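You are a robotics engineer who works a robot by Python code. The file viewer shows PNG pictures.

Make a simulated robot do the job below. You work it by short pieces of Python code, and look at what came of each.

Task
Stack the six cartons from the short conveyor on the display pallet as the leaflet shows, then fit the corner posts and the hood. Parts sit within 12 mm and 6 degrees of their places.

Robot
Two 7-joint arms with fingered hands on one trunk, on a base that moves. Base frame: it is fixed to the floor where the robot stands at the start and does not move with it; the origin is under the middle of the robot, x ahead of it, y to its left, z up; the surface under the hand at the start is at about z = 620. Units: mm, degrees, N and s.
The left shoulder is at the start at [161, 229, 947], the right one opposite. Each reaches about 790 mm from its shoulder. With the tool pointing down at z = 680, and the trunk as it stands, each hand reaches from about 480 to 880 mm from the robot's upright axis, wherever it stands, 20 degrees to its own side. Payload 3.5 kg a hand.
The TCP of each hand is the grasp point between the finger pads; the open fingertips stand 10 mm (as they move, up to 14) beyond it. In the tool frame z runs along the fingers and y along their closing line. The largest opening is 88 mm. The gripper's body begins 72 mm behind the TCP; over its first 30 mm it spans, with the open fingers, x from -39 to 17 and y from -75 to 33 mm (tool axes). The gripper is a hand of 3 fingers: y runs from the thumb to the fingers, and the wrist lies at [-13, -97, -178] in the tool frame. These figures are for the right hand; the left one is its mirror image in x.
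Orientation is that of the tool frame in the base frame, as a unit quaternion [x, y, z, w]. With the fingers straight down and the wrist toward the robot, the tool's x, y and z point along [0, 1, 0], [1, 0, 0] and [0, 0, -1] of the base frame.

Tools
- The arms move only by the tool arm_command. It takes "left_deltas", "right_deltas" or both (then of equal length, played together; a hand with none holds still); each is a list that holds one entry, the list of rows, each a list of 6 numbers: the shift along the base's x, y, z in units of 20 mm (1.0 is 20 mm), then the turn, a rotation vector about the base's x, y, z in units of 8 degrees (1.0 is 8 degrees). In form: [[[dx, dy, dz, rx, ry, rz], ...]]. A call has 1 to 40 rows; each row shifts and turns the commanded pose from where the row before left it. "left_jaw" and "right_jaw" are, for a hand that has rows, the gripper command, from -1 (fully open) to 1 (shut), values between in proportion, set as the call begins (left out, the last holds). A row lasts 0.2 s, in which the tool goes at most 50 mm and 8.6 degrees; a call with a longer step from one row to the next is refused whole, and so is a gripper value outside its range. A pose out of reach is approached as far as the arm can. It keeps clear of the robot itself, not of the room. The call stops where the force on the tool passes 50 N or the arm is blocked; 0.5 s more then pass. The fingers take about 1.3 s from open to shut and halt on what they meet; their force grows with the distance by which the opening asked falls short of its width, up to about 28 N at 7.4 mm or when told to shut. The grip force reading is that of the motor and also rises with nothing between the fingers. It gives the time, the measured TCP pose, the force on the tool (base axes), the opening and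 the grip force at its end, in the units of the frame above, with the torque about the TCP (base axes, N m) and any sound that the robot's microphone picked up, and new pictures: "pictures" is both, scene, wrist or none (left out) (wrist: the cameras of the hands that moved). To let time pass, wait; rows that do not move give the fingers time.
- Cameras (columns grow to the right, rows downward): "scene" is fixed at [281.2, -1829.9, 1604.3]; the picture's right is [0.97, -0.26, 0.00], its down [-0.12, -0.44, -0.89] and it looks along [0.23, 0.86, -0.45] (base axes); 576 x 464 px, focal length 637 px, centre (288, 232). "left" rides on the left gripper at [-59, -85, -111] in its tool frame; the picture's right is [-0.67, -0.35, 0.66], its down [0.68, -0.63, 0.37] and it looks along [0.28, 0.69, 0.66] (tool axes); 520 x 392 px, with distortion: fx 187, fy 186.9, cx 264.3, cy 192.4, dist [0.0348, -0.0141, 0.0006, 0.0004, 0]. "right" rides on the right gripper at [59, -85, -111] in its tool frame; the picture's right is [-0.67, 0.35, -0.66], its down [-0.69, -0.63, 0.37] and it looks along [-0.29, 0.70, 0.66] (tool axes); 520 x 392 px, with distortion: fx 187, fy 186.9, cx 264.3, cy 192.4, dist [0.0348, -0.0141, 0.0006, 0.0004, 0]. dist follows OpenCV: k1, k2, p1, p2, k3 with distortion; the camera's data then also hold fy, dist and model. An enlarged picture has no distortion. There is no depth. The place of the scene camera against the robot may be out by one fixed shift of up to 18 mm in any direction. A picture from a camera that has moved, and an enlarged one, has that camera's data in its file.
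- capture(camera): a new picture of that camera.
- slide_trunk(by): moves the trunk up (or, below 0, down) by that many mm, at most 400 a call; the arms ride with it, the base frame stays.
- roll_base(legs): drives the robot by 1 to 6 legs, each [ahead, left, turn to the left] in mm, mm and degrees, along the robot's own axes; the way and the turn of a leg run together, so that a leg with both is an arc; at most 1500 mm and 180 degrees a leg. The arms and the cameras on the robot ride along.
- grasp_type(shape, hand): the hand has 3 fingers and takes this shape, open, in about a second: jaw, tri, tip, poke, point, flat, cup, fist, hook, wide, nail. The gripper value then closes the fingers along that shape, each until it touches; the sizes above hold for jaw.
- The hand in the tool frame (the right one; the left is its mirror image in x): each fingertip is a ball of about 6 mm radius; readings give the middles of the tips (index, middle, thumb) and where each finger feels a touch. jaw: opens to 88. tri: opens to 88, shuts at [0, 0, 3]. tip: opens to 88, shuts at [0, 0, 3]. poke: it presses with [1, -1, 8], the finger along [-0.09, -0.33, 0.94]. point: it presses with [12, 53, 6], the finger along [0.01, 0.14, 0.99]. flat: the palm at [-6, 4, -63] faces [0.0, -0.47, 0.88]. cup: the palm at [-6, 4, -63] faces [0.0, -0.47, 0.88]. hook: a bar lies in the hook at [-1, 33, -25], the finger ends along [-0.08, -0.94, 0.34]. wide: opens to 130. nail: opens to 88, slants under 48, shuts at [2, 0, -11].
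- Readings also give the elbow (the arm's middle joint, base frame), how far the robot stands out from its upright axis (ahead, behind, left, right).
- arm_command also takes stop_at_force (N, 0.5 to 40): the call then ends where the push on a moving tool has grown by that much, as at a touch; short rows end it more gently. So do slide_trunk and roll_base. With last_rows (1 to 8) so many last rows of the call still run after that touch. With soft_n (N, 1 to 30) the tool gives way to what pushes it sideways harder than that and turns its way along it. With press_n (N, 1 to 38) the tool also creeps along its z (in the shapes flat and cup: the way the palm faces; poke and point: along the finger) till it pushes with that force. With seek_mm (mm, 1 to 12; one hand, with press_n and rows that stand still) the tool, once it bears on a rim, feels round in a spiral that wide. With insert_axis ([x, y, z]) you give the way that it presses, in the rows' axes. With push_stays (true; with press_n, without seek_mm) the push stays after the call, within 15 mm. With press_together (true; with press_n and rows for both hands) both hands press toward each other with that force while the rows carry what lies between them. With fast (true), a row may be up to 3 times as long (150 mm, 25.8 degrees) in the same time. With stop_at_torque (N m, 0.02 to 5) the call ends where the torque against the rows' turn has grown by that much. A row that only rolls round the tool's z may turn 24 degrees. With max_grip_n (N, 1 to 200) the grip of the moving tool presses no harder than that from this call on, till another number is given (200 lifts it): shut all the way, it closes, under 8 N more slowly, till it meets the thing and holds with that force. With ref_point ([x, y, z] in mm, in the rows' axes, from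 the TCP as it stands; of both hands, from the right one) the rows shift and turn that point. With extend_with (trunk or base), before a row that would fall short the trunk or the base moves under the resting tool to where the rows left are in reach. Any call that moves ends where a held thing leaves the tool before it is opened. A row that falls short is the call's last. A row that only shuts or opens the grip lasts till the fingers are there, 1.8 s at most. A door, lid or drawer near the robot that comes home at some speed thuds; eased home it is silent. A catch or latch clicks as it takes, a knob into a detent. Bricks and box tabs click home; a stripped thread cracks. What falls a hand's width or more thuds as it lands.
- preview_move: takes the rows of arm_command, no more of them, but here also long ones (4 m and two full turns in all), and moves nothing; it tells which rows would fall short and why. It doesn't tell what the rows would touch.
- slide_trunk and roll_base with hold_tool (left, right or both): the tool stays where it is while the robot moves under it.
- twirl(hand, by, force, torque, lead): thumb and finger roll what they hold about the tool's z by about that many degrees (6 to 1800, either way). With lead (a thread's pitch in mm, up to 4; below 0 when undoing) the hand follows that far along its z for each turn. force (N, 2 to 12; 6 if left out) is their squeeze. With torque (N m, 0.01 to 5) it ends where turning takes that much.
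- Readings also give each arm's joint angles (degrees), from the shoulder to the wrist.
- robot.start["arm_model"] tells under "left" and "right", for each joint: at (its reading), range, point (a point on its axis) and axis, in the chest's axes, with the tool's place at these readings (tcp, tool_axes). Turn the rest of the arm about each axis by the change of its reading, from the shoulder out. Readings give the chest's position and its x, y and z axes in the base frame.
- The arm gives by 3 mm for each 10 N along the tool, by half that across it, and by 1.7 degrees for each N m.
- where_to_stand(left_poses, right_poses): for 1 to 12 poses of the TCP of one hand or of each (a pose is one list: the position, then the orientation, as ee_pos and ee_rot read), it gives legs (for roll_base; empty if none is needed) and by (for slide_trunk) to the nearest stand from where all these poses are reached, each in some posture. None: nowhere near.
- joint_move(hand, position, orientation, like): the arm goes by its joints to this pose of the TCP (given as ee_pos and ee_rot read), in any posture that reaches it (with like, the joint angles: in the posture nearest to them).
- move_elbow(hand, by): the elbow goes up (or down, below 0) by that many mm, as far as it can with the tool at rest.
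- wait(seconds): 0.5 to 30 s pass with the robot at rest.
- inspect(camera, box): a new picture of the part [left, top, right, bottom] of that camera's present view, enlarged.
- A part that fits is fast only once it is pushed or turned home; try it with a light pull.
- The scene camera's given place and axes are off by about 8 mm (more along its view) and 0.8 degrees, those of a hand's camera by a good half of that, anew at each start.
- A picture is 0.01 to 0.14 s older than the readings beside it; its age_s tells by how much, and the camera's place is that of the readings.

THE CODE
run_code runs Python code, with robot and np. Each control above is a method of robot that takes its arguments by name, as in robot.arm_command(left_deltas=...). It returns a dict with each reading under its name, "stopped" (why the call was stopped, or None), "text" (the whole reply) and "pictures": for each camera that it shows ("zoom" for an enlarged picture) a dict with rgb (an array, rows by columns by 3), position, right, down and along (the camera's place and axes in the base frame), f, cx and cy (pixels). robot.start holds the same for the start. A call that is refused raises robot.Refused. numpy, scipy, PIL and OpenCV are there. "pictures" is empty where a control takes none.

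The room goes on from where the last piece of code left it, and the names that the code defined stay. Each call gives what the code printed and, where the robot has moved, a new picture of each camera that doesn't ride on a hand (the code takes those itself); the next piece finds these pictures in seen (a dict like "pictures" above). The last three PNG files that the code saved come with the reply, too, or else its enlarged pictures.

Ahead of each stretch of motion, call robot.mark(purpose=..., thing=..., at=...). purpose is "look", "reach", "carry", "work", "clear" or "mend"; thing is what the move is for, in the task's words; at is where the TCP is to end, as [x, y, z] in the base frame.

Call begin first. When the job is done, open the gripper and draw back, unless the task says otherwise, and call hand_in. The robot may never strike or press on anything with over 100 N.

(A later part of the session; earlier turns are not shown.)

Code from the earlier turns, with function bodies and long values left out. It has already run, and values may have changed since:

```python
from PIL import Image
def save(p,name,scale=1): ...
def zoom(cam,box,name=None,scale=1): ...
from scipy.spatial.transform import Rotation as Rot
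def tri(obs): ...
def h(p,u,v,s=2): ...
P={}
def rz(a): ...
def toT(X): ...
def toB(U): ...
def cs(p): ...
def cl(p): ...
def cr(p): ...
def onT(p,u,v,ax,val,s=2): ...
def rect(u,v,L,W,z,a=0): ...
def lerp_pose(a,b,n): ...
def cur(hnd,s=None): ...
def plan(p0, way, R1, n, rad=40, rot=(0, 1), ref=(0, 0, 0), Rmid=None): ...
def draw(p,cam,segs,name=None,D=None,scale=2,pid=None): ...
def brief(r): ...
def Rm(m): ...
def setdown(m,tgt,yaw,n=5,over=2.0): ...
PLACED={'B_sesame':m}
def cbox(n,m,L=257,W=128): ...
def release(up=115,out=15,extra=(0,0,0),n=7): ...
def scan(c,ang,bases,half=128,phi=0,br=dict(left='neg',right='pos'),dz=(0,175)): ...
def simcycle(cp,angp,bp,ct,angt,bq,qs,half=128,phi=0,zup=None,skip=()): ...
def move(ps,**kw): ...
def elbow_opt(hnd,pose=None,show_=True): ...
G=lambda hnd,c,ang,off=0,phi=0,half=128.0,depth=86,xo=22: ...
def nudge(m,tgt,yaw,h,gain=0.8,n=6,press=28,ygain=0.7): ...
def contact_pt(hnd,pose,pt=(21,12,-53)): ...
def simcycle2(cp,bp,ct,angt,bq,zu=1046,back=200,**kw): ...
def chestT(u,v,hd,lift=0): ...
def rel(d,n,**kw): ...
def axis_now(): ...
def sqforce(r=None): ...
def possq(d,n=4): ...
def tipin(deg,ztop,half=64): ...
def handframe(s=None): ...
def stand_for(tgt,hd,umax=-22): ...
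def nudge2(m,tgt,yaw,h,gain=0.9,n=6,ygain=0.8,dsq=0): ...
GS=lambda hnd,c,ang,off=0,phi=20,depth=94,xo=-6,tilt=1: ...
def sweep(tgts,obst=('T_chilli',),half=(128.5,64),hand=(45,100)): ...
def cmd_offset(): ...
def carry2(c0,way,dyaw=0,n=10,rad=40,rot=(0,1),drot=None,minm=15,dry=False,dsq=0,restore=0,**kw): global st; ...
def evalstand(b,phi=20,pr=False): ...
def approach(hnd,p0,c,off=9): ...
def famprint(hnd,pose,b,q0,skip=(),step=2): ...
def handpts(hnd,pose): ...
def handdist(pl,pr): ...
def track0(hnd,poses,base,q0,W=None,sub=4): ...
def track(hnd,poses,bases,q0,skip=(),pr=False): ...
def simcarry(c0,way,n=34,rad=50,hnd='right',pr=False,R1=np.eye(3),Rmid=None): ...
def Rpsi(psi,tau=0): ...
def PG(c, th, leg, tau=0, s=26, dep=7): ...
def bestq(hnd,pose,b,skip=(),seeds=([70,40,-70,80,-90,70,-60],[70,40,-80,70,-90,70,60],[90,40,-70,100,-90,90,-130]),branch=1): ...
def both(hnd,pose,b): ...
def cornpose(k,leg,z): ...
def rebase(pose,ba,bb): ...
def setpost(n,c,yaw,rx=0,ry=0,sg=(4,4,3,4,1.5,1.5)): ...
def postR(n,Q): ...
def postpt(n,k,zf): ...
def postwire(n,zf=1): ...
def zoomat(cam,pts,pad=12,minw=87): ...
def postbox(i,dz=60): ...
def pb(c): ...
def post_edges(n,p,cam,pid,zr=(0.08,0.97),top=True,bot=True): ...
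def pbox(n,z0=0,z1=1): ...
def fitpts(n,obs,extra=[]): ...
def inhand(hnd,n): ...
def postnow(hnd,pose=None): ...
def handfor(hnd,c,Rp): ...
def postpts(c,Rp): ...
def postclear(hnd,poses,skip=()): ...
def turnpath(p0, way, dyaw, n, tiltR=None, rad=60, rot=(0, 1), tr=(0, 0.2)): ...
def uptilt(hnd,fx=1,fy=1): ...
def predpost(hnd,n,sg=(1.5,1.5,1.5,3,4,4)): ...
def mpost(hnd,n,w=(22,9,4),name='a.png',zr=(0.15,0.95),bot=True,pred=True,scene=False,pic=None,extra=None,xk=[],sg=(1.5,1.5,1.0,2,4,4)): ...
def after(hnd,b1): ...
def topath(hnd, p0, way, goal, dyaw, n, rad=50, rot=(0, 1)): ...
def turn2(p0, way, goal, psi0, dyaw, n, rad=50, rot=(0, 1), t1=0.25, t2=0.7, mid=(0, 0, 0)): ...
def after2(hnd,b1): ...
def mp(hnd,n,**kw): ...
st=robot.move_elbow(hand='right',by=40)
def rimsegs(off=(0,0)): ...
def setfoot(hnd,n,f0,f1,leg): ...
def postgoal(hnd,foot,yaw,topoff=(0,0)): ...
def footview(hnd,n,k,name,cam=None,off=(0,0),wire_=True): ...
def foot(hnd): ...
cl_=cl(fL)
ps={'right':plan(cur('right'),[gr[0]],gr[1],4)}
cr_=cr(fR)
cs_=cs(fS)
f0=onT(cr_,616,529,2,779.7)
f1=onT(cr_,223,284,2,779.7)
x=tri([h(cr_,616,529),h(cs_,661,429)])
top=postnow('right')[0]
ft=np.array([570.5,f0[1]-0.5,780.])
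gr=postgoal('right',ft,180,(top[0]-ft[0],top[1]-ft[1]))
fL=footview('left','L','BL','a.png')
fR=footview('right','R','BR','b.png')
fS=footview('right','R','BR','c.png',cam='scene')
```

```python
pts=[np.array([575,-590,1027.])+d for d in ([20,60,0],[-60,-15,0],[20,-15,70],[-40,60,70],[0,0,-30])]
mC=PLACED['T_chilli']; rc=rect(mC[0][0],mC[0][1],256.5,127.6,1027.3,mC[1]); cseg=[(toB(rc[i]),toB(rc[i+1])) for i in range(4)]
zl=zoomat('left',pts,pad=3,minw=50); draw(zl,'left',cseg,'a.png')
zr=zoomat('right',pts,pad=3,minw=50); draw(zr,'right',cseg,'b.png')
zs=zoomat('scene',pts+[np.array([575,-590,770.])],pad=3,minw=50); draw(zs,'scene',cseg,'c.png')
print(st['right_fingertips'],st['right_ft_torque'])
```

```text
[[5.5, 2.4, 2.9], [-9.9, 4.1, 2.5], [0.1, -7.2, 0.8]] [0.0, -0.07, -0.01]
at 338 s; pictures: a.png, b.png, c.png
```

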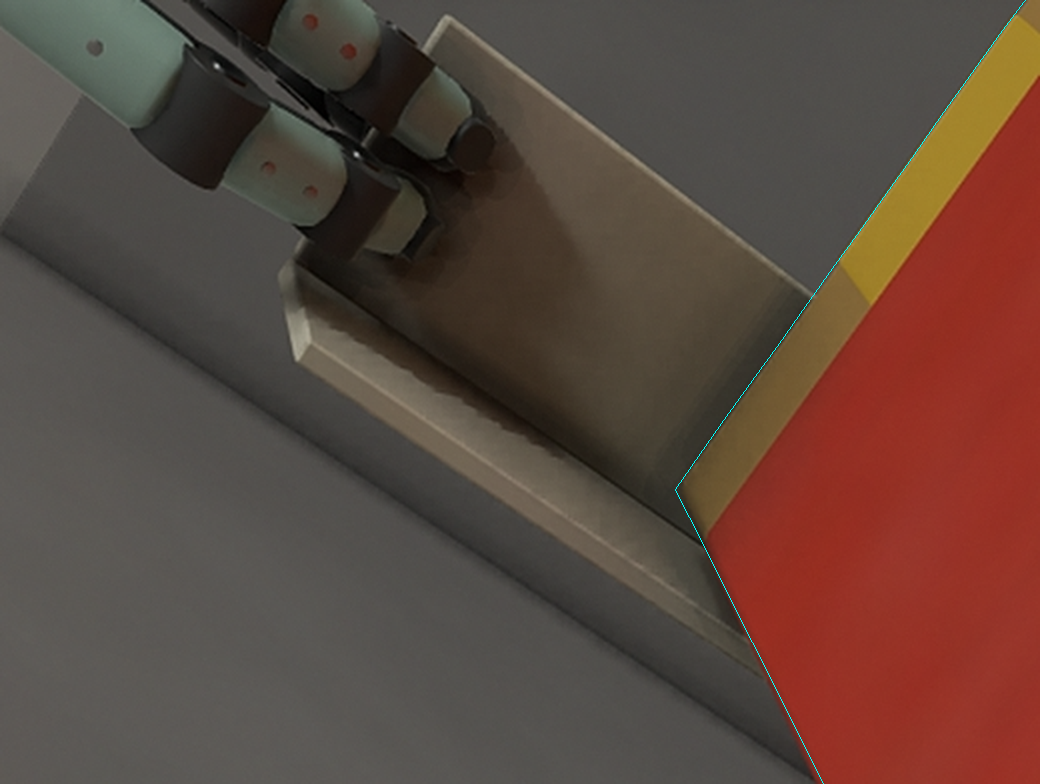

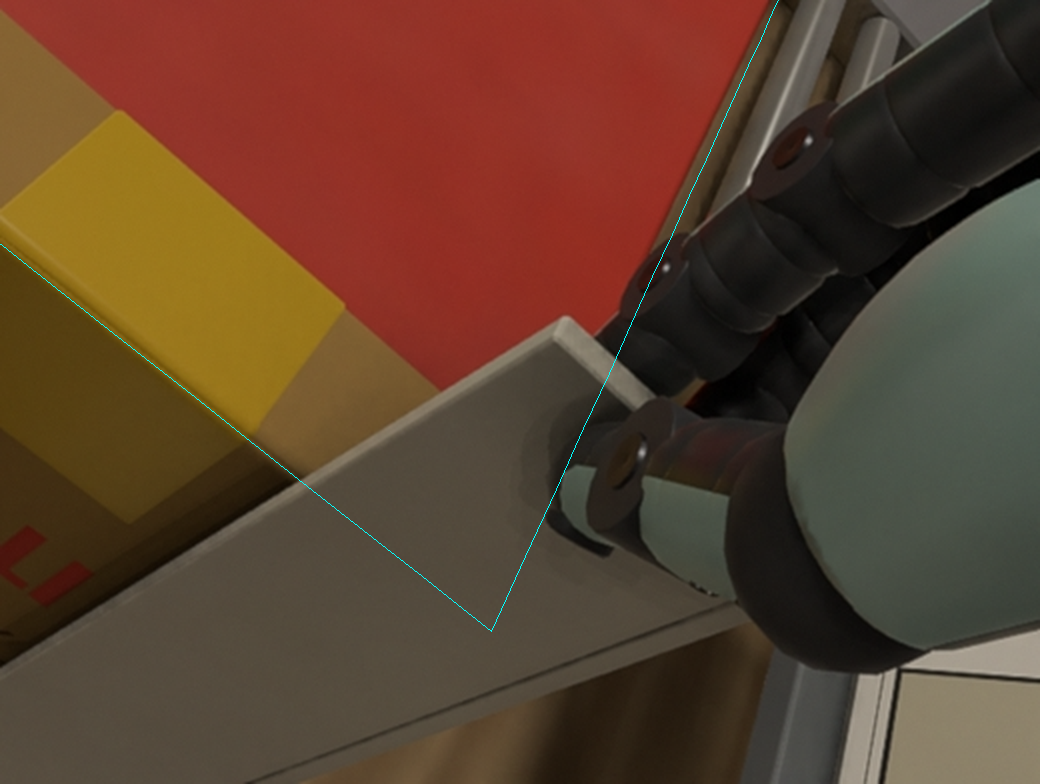

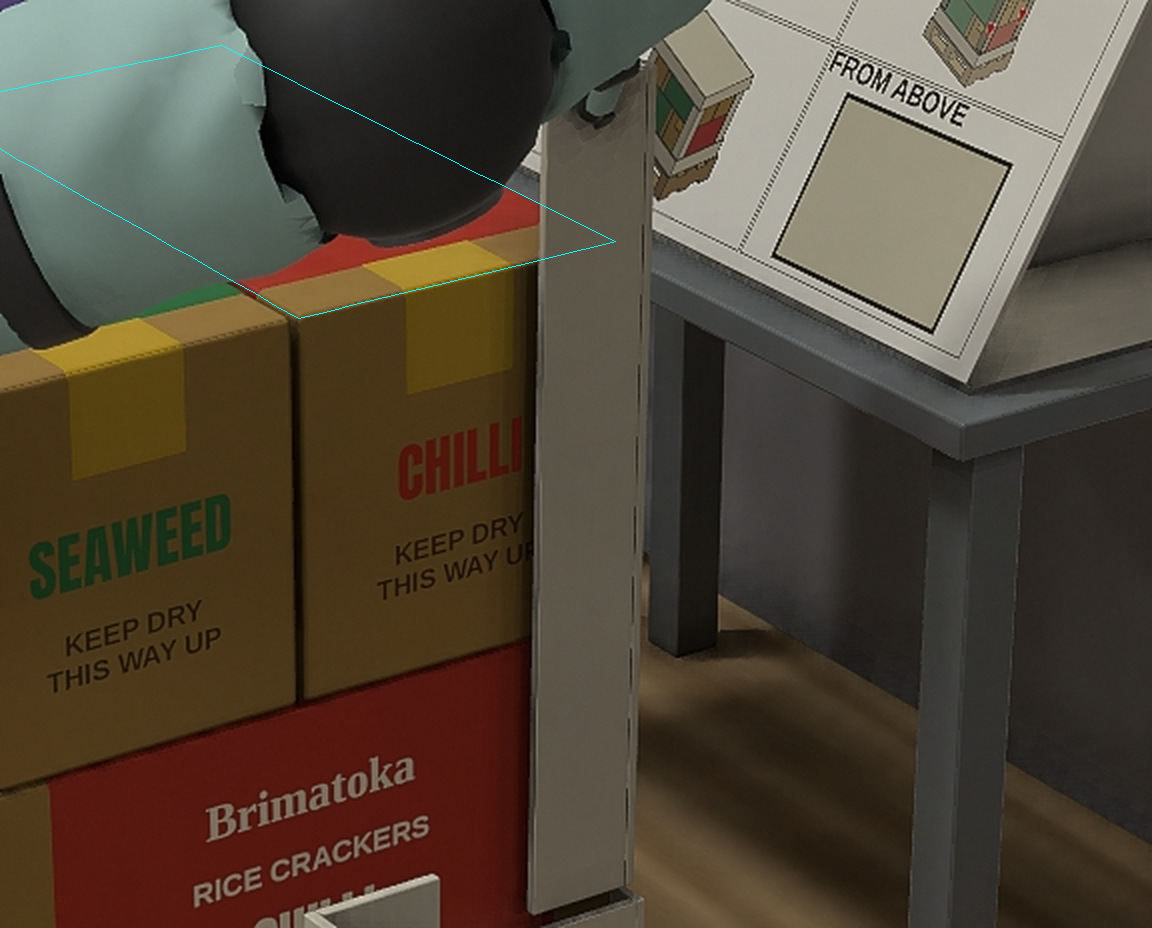

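```python
c1=cl(zl); c2=cr(zr); c3=cs(zs)
x=tri([h(c1,447,15),h(c2,556,335)]); print('B end top outer',toT(x[0]),x[1]); zt=toT(x[0])[2]
x=tri([h(c1,452,22),h(c2,570,316)]); print('B end top inner',toT(x[0]),x[1])
for z in (zt,zt-1): print('A end inner',onT(c1,311,343,2,z),'outer',onT(c1,298,361,2,z),'inner corner',onT(c1,294,262,2,z))
print('carton back edge',onT(c1,706,547,2,1027.3),onT(c1,818,783,2,1027.3),onT(c2,668,215,2,1027.3),onT(c2,768,0,2,1027.3))
print('A end inner edge low at v=-546',onT(c1,748,637,1,-546))
print('pred',[toT(postpt('R',k,0)(P)).round(1) for k in range(6)])
save(zoom('right',[130,215,260,313]),'a.png',2)
```

```text
B end top outer [ 535.  -590.7 1090. ] [1.2, 1.2]
B end top inner [ 535.2 -587.1 1089.7] [1.0, 1.0]
A end inner [ 577.1 -547.1 1090. ] outer [ 580.3 -547.7 1090. ] inner corner [ 576.7 -588.1 1090. ]
A end inner [ 578.1 -552.2 1089. ] outer [ 581.3 -552.8 1089. ] inner corner [ 577.6 -593.7 1089. ]
carton back edge [ 570.1 -554.9 1027.3] [ 570.9 -466.7 1027.3] [ 567.6 -484.7 1027.3] [ 567.4 -390.9 1027.3]
A end inner edge low at v=-546 [ 575.8 -546.  1017.3]
pred [array([ 579.3, -591. , 1090.1]), array([ 579.4, -546. , 1090.5]), array([ 576.4, -546. , 1090.6]), array([ 576.3, -588. , 1090.2]), array([ 534.3, -587.9, 1091.3]), array([ 534.3, -590.9, 1091.3])]
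at 338 s; pictures: a.png
```

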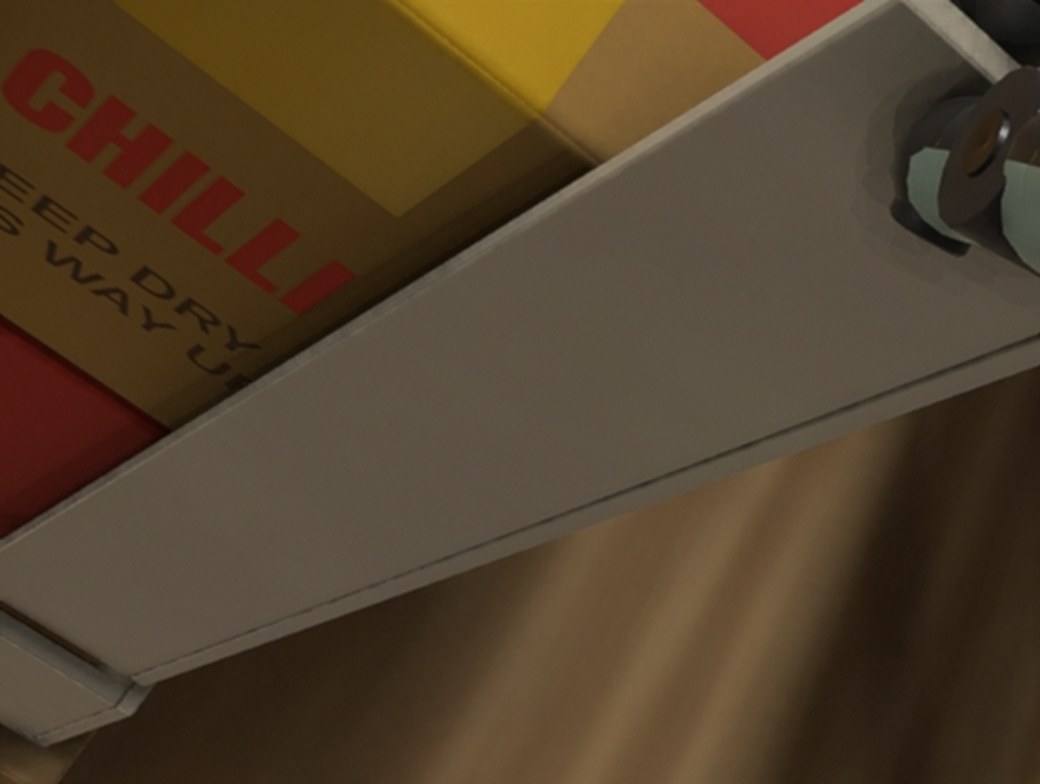

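```python
cs_=cs(fS); cr_=cr(fR)
print('scene: carton back corner',onT(cs_,628,462,1,-584.5),'stripe end',onT(cs_,480,510,1,-584.5))
print('right cam: corner',onT(cr_,468,481,1,-585),onT(cr_,447,478,1,-585),'stripe',onT(cr_,262,355,1,-585),'rim',onT(cr_,522,532,2,775),'foot',onT(cr_,557,527,2,779.2))
mB=PLACED['B_chilli']; print(mB)
def cwire(m,L=256.5,W=127.6):
    t=rect(m[0][0],m[0][1],L,W,m[0][2],m[1]); b=rect(m[0][0],m[0][1],L,W,m[0][2]-140,m[1])
    return [(toB(t[i]),toB(t[i+1])) for i in range(4)]+[(toB(t[i]),toB(b[i])) for i in range(4)]
z1=zoomat('scene',[[300,-595,760],[300,-440,900],[580,-595,760],[580,-595,900]],pad=3); draw(z1,'scene',cwire(mB)+rimsegs(),'a.png')
z2=zoomat('right',[[300,-595,760],[300,-580,900],[580,-595,760],[580,-595,900]],pad=3); draw(z2,'right',cwire(mB)+rimsegs(),'b.png')
```

```text
scene: carton back corner [ 572.2 -584.5  773.9] stripe end [ 546.5 -584.5  773.9]
right cam: corner [ 566.9 -585.   757.6] [ 565.4 -585.   754.4] stripe [ 541.3 -585.   758. ] rim [ 571.7 -590.2  775. ] foot [ 573.6 -589.3  779.2]
(array([ 437.8, -520.6,  887.2]), np.float64(0.4041737762345385), np.float64(0.3838196036848712), np.float64(-0.26622146530220625))
at 338 s; pictures: a.png, b.png
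```

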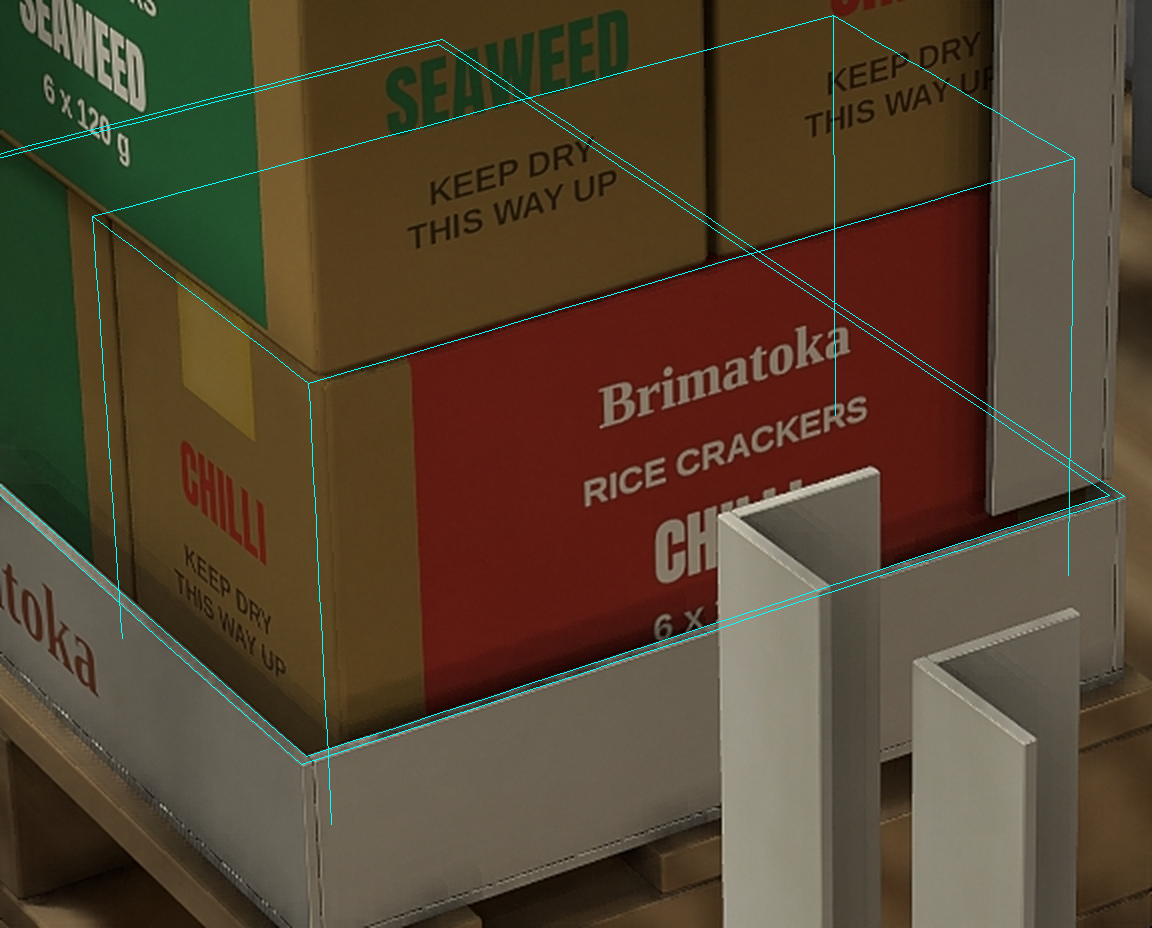

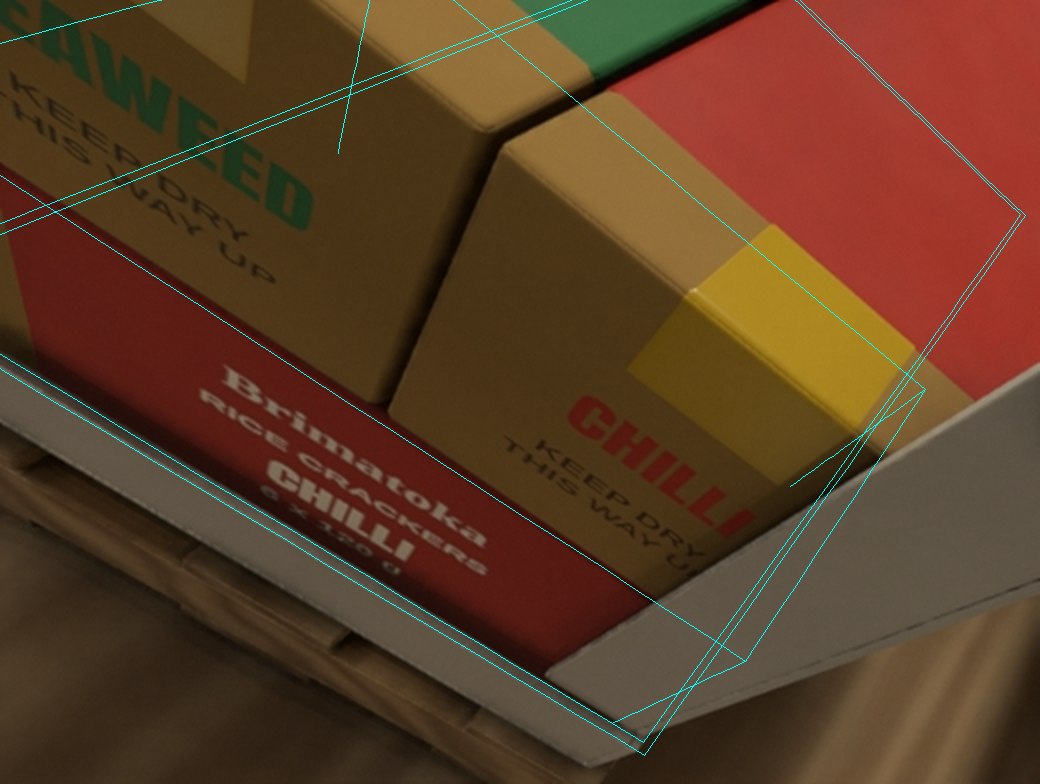

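```python
robot.mark(purpose='carry',thing='corner post into the back-left corner',at=toB(cur('left')[0]+[1,1,-41]).tolist())
p,R=cur('left')
path=[(p+d,R) for d in np.array([[0,0,-4],[0,0,-9],[0,0,-14],[0.6,0.6,-19],[1.3,1.2,-24],[1.3,1.2,-29],[1.3,1.2,-33],[1.3,1.2,-37],[1.3,1.2,-40]])]
r=move({'left':path},stop_at_force=3)
predpost('left','L'); print(foot('left'),postnow('left')[0])
fL=footview('left','L','BL','a.png')
save(zoomat('right',[np.array([575,-186,1027.])+d for d in ([20,20,0],[-60,-45,0],[20,15,50],[-40,-45,50])],pad=3,minw=50),'b.png',2)
save(zoomat('left',[np.array([575,-186,1027.])+d for d in ([20,20,0],[-70,-45,0],[20,15,30],[-70,10,-100])],pad=3,minw=50),'c.png',2)
```

```text
stopped: stopped in row 9 (left hand): the force on the tool changed by as much as was asked; the commanded pose now lies on the row's line, as far along as the tool got t 340.4 base [  -5.4 -418.     0.1] trunk [-170.0, 284.0]
  left [ 551.2 -187.7 1047.7] F [ 0.1 -0.   0.1] q [ 124.   75. -112.   78.  -41.   81.   74.] op 0.0 28.6
  right [ 551.9 -588.8 1085.3] F [ 0.6 -0.  -1.4] q [114.  68. -86.  75. -58.  89.  93.] op 0.0 27.5
  * left_touch [[-5.0, 1.3, 2.7], [9.5, 0.6, 2.9], [0.1, -3.1, 3.7]]
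  * right_touch [[5.6, 0.5, 2.7], [-9.0, 0.0, 2.4], [0.6, -3.7, 2.3]]
  * stopped in row 9 (left hand) the force on the tool changed by as much as was asked; the commanded pose now lies on the row's line, as far along as the tool got
   err left [ 0.1 -2.1  6.6] [-0.2 -0.1 -0. ]
[ 575.6 -188.6  745.5] [ 578.  -185.8 1056.5]
at 341 s; pictures: scene, a.png, b.png, c.png
```

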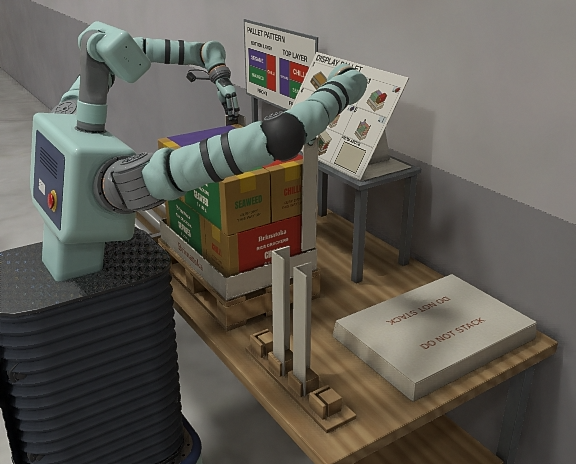

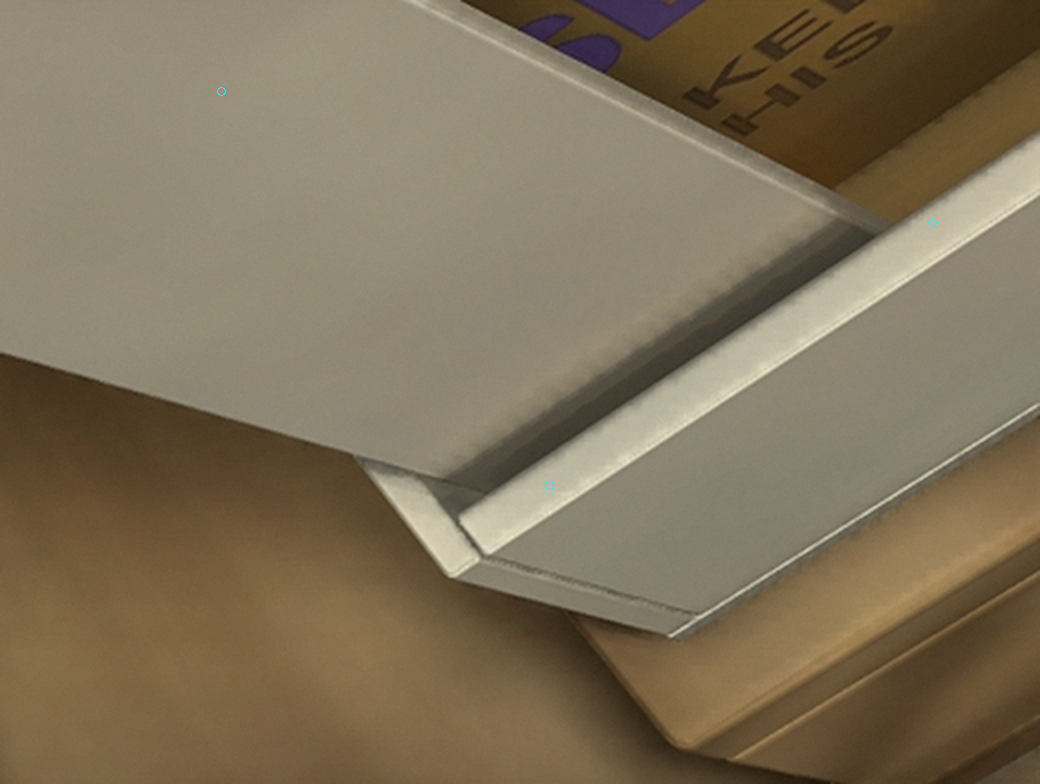

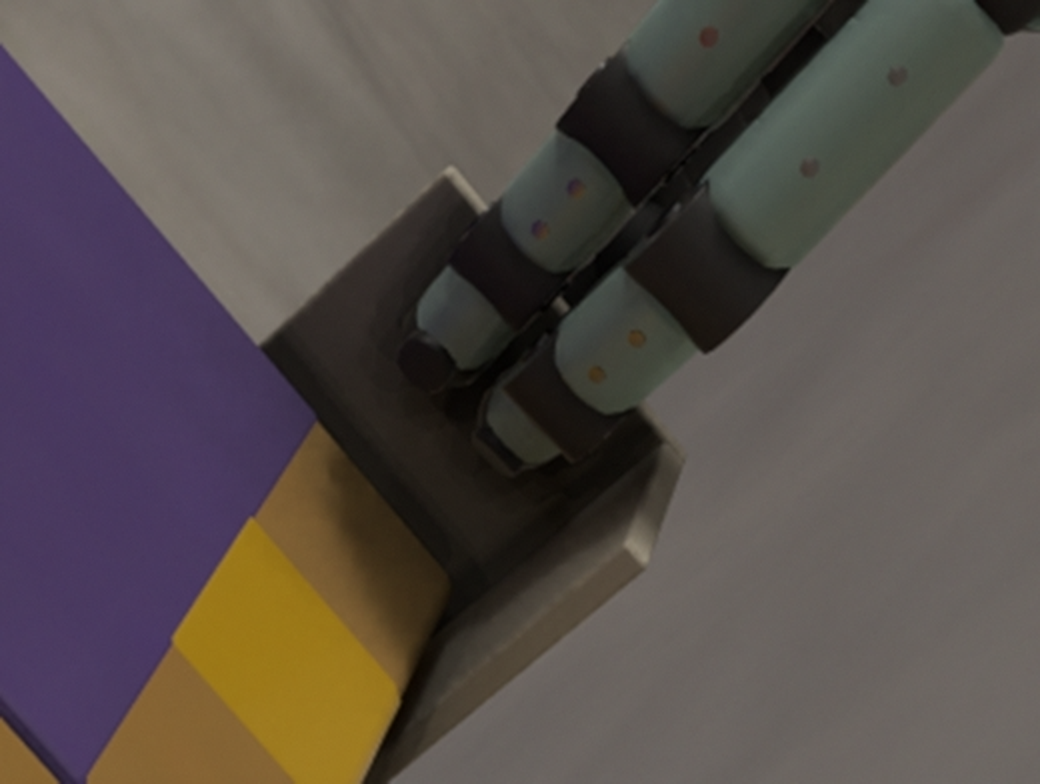

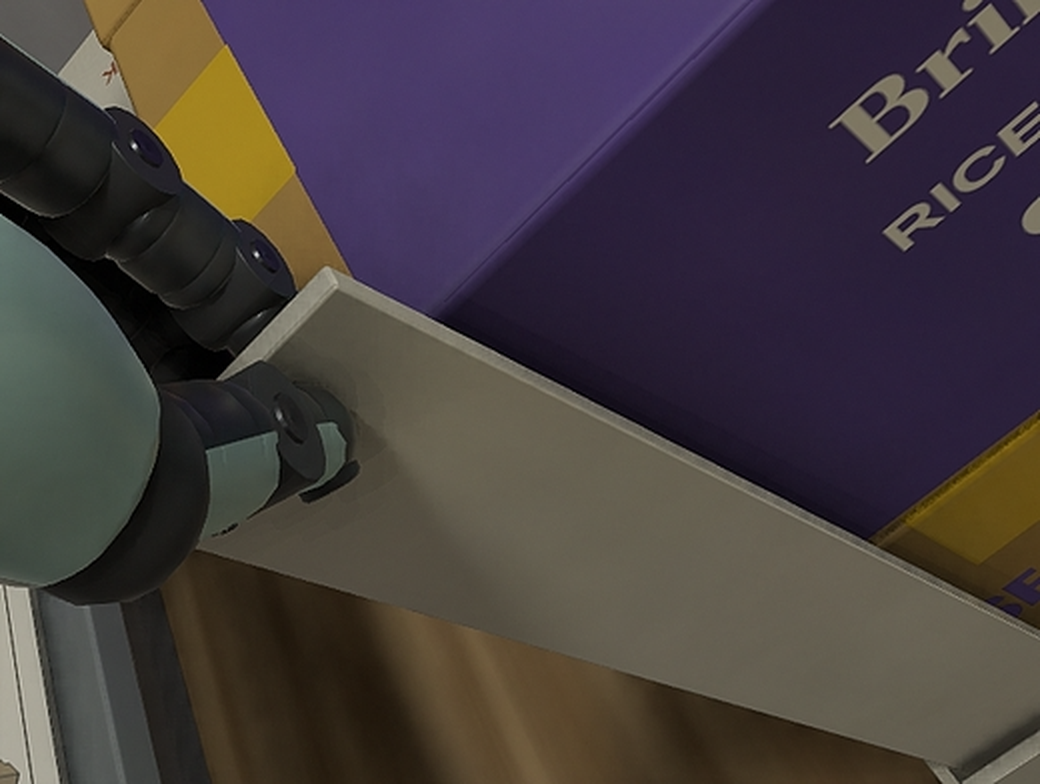

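```python
top=postnow('left')[0]; ft=np.array([582.0,-181.5,750.])
g1=postgoal('left',ft,-90,(577.5-ft[0],-186-ft[1]))
p,R=cur('left')
path=[(p+[0,0,4],R)]+lerp_pose((p+[0,0,4],R),g1,3)
r=move({'left':path})
predpost('left','L'); print(foot('left'),postnow('left')[0])
fL=footview('left','L','BL','a.png')
p,R=cur('left'); dz=1040.5-p[2]
r=move({'left':[(p+[0,0,dz*k/4],R) for k in (1,2,3,4)]},stop_at_force=3)
predpost('left','L'); print(foot('left'),postnow('left')[0])
fL=footview('left','L','BL','b.png')
save(zoomat('right',[np.array([575,-186,1027.])+d for d in ([20,20,0],[-60,-45,0],[20,15,50],[-40,-45,50])],pad=3,minw=50),'c.png',2)
```

```text
stopped: None t 341.7 base [  -5.4 -418.     0.1] trunk [-170.0, 284.0]
  left [ 551.  -186.3 1051.6] F [-0.5  0.2 -1.1] q [ 126.   75. -112.   79.  -43.   81.   74.] op 0.0 28.0
  right [ 551.7 -588.9 1085.6] F [ 0.2  0.3 -0.9] q [114.  68. -86.  75. -58.  89.  93.] op 0.0 27.9
  * left_touch [[-5.0, 1.9, 2.5], [8.5, 1.0, 2.8], [0.3, -3.3, 1.8]]
  * right_touch [[5.2, 0.1, 2.2], [-8.9, 0.2, 1.7], [0.3, -4.3, 1.7]]
   err left [-0.   1.1  0.1] [-0.   0.1  0.1]
[ 581.7 -180.5  750. ] [ 577.5 -184.8 1061. ]
stopped: stopped in row 3 (left hand): the force on the tool changed by as much as was asked; the commanded pose now lies on the row's line, as far along as the tool got t 343.0 base [  -5.4 -418.     0.1] trunk [-170.0, 284.0]
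  left [ 551.2 -185.8 1047.9] F [ 0.7  0.1 -1.2] q [ 125.   75. -112.   80.  -43.   80.   75.] op 0.0 27.9
  right [ 551.7 -588.9 1085.5] F [-0.5 -0.7 -1. ] q [114.  68. -86.  75. -58.  89.  93.] op 0.0 28.0
  * left_touch [[-5.3, 0.8, 2.4], [8.3, 0.8, 3.0], [-0.8, -2.2, 1.7]]
  * right_touch [[5.0, -0.1, 1.6], [-8.5, 0.1, 2.2], [-0.1, -3.8, 2.4]]
  * stopped in row 3 (left hand) the force on the tool changed by as much as was asked; the commanded pose now lies on the row's line, as far along as the tool got
   err left [0.2 0.6 7.4] [ 0.4 -0.2 -0.1]
[ 583.  -177.7  746.5] [ 577.7 -184.4 1057.4]
at 343 s; pictures: scene, a.png, b.png, c.png
```

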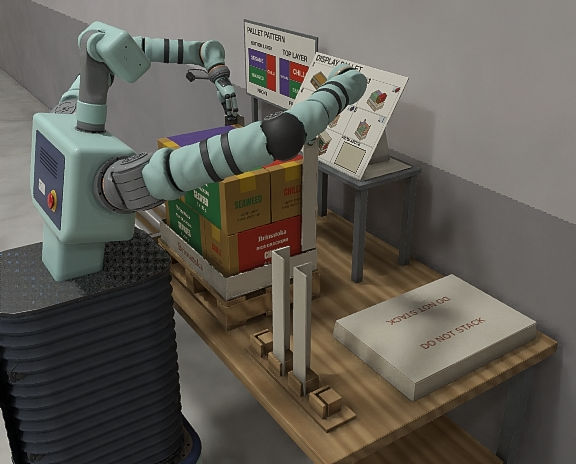

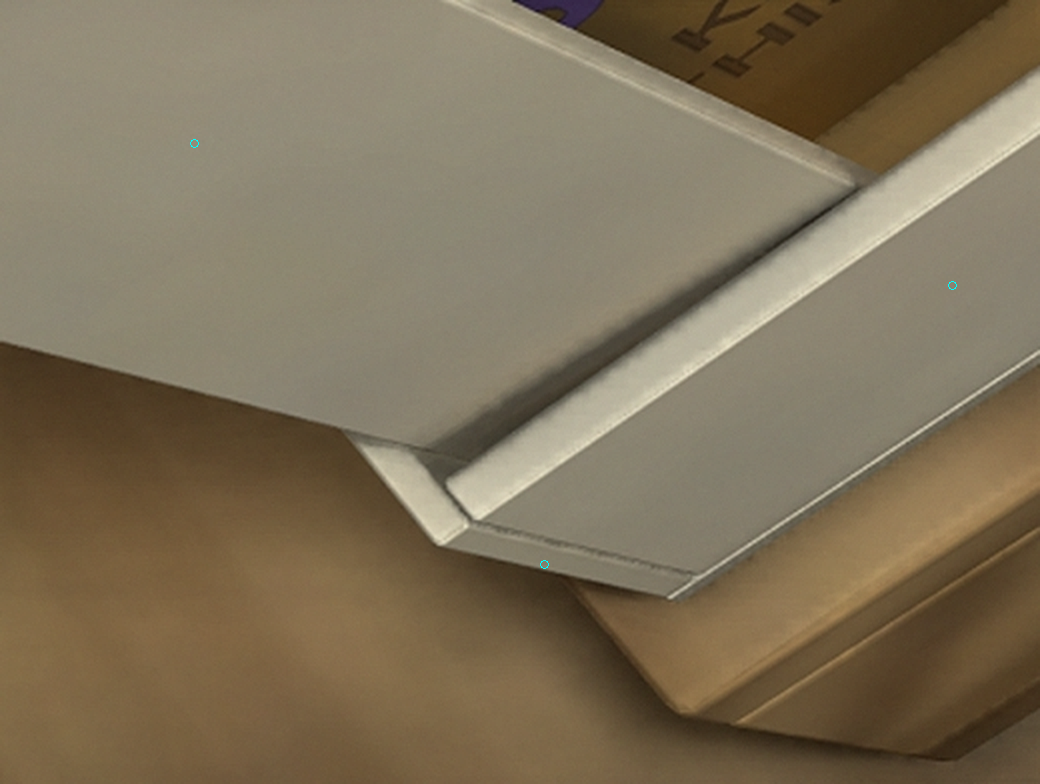

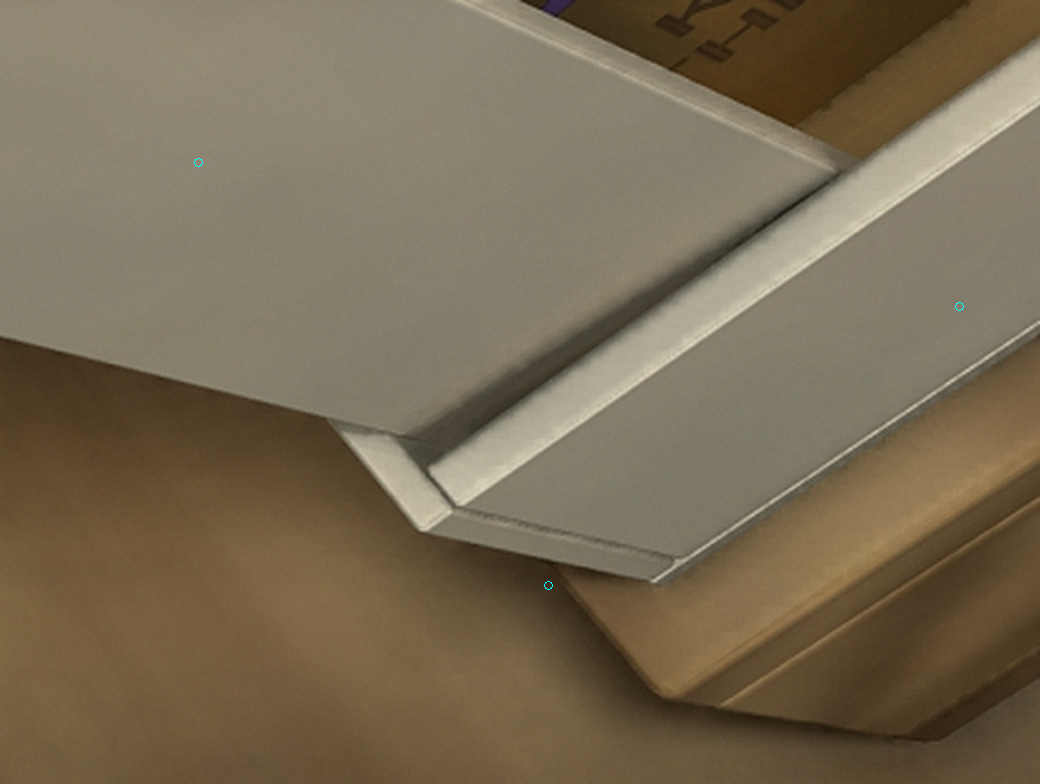

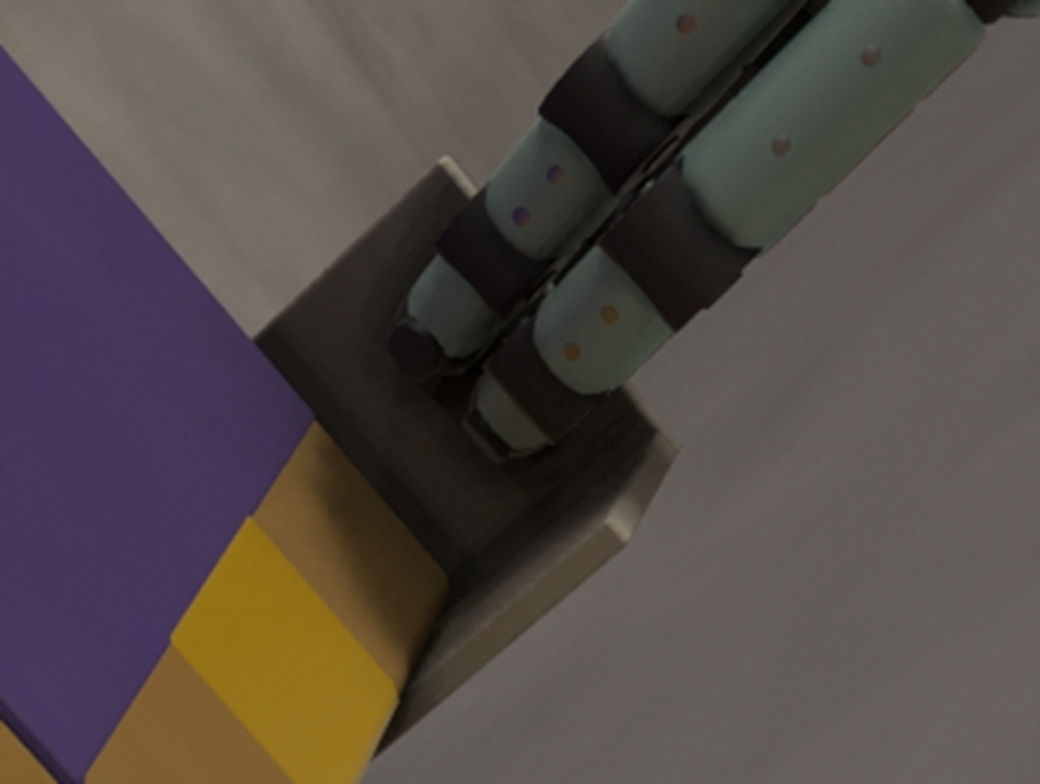

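```python
zr=zoomat('right',[np.array([575,-186,1027.])+d for d in ([20,20,0],[-60,-45,0],[20,15,50],[-40,-45,50])],pad=3,minw=50)
zl=zoomat('left',pbox('L',0,0.25),pad=3,minw=50)
predpost('left','L',sg=(1,1,1,4,3,3)); P['L_rx']=0.; P['L_ry']=0.
fitpts('L',[(zr,'right',2,0,440,162),(zr,'right',0,0,681,447),(zr,'right',5,0,628,545),(zr,'right',4,0,606,524)])
cl_=cl(fL)
print('rim inner corner',onT(cl_,430,468,2,775),'left wall',onT(cl_,862,158,2,775))
top=postnow('left')[0]
for v_ in (-183,-184,-185,-186,-187): print(v_,'corner edge',onT(cl_,400,435,1,v_),'free edge',onT(cl_,838,174,1,v_))
draw(zr,'right',postwire('L'),'a.png'); draw(zl,'left',postwire('L'),'b.png')
p=zoomat('left',[[300,-183,775],[300,-200,747],[330,-183,747],[300,-183,718]],pad=3,minw=40)
Image.fromarray(np.clip(p['rgb']*1.8,0,255).astype('uint8')).resize((1040,784),Image.LANCZOS).save('c.png')
```

```text
{'L_u': np.float64(575.2), 'L_v': np.float64(-183.3), 'L_w': np.float64(1055.1), 'L_yaw': np.float64(-93.6), 'L_rx': np.float64(-0.1), 'L_ry': np.float64(-1.0)} rms 0.77
rim inner corner [ 577.9 -183.4  775. ] left wall [ 531.5 -183.7  775. ]
-183 corner edge [ 574.6 -183.   789.7] free edge [ 533.6 -183.   778. ]
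-184 corner edge [ 575.5 -184.   785.7] free edge [ 534.  -184.   773.8]
-185 corner edge [ 576.5 -185.   781.6] free edge [ 534.5 -185.   769.6]
-186 corner edge [ 577.4 -186.   777.6] free edge [ 535.  -186.   765.4]
-187 corner edge [ 578.4 -187.   773.5] free edge [ 535.5 -187.   761.3]
at 343 s; pictures: a.png, b.png, c.png
```

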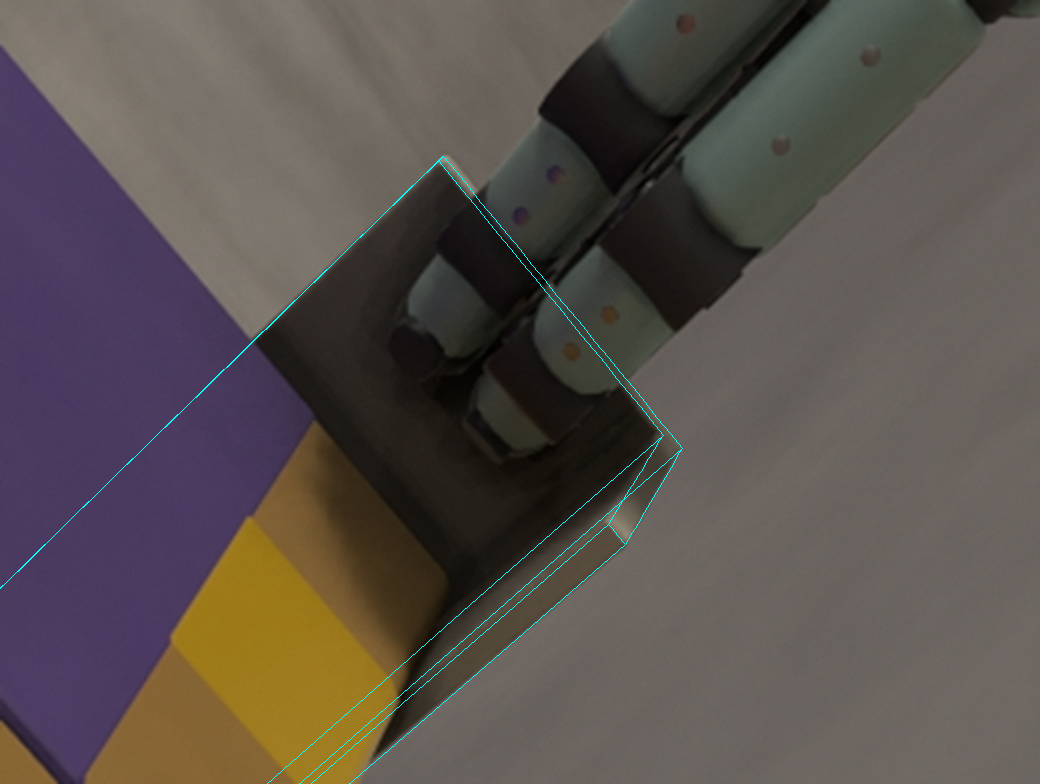

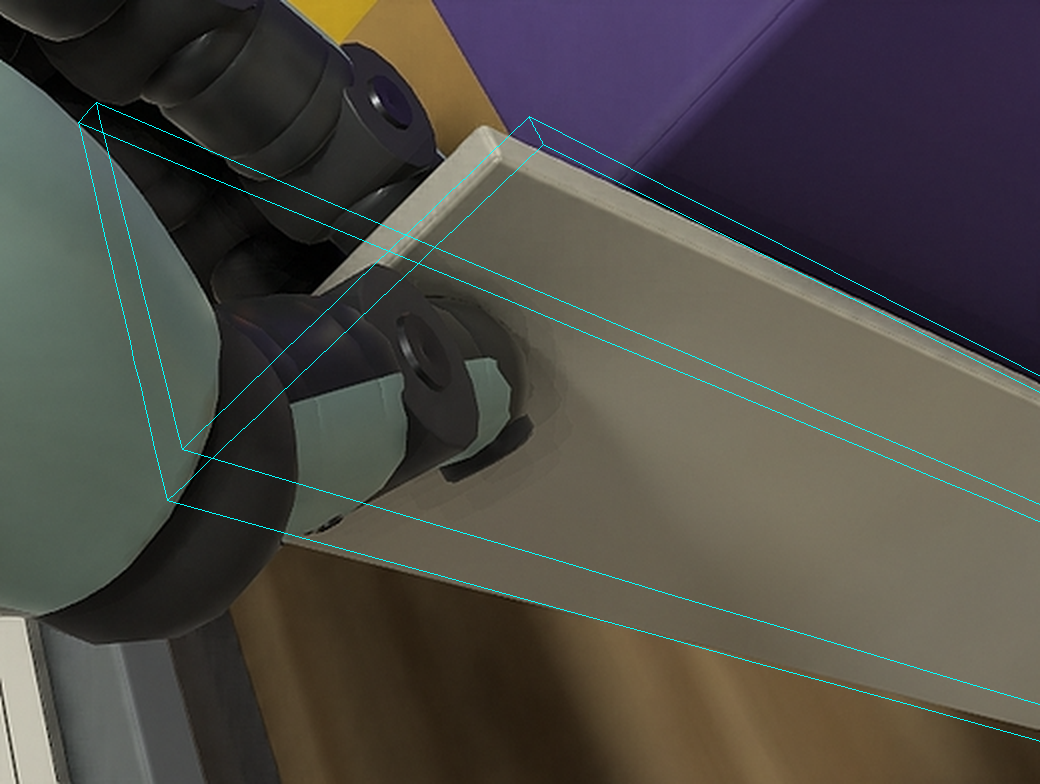

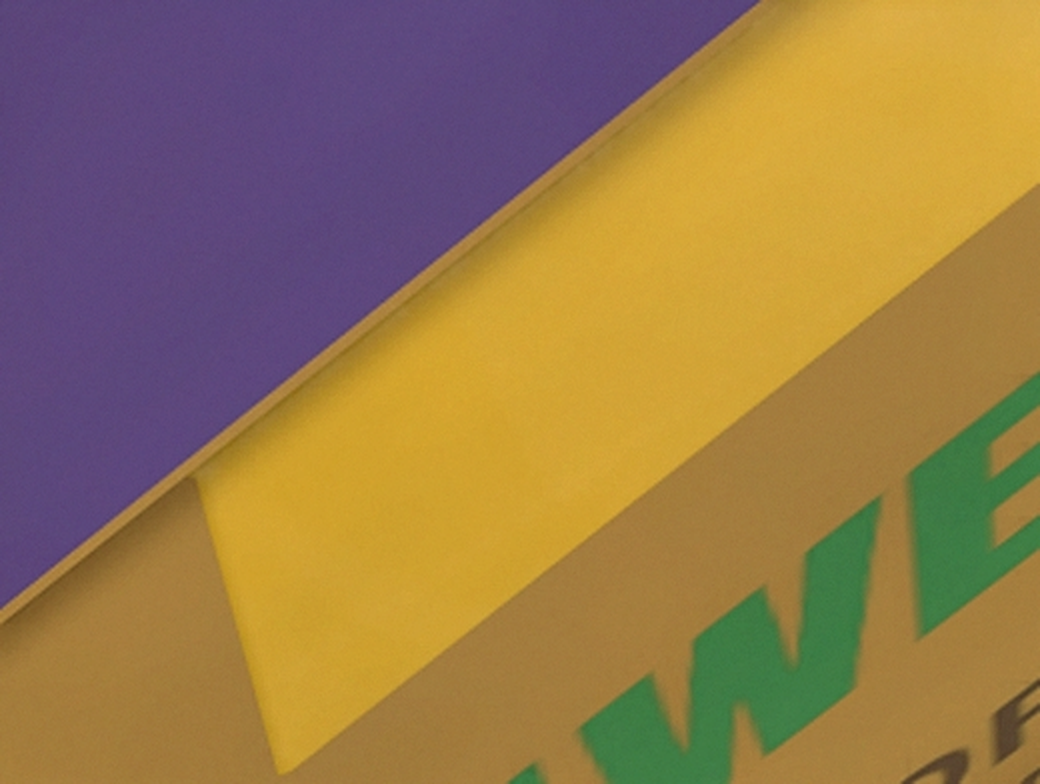

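```python
p,R=cur('left'); c=postnow('left')[0]
Q=rz(4.0)@Rot.from_rotvec(np.radians([-0.5,0.2,0])).as_matrix()
g=(c+Q@(p-c)+[0,-0.8,3],Q@R)
r=move({'left':[(p+[0,0,2.5],R)]+lerp_pose((p+[0,0,2.5],R),g,3)})
predpost('left','L'); fL=footview('left','L','BL','a.png')
p,R=cur('left'); dz=1040.5-p[2]
r=move({'left':[(p+[0,0,dz*k/4],R) for k in (1,2,3,4)]},stop_at_force=3)
predpost('left','L'); print(foot('left'),postnow('left')[0])
fL=footview('left','L','BL','b.png')
zr=zoomat('right',[np.array([575,-186,1027.])+d for d in ([20,20,0],[-60,-45,0],[20,15,50],[-40,-45,50])],pad=3,minw=50); save(zr,'c.png',2)
```

```text
stopped: None t 344.4 base [  -5.4 -418.     0.1] trunk [-170.0, 284.0]
  left [ 550.  -188.7 1050.5] F [-0.3  0.2 -0.8] q [ 126.   76. -112.   82.  -42.   76.   80.] op 0.0 28.6
  right [ 551.6 -588.8 1085.6] F [-0.8 -0.1 -0.7] q [114.  68. -86.  75. -58.  89.  93.] op 0.0 28.4
  * left_touch [[-5.5, 1.0, 3.2], [9.1, 1.5, 3.7], [-1.6, -2.9, 2.3]]
  * right_touch [[5.0, -0.6, 2.8], [-9.1, 0.7, 2.2], [-0.6, -4.2, 1.9]]
   err left [-1.2 -0.2 -0.5] [-0.2  0.  -0.2]
stopped: stopped in row 3 (left hand): the force on the tool changed by as much as was asked; the commanded pose now lies on the row's line, as far along as the tool got t 345.5 base [  -5.4 -418.     0.1] trunk [-170.0, 284.0]
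  left [ 551.4 -187.9 1048.2] F [-0.5  0.5  0.2] q [ 126.   77. -112.   82.  -42.   76.   80.] op 0.0 28.0
  right [ 551.8 -588.8 1085.4] F [ 0.4  0.4 -0.4] q [114.  68. -86.  75. -58.  89.  93.] op 0.0 28.4
  * left_touch [[-5.9, 0.6, 2.2], [7.9, 1.8, 3.1], [-0.5, -3.3, 1.4]]
  * right_touch [[4.4, 0.1, 3.3], [-8.7, -0.3, 1.7], [-0.2, -3.8, 2.4]]
  * stopped in row 3 (left hand) the force on the tool changed by as much as was asked; the commanded pose now lies on the row's line, as far along as the tool got
   err left [1.3 0.8 7.7] [0. 0. 0.]
[ 581.7 -181.7  746.6] [ 577.8 -184.6 1057.6]
at 346 s; pictures: scene, a.png, b.png, c.png
```

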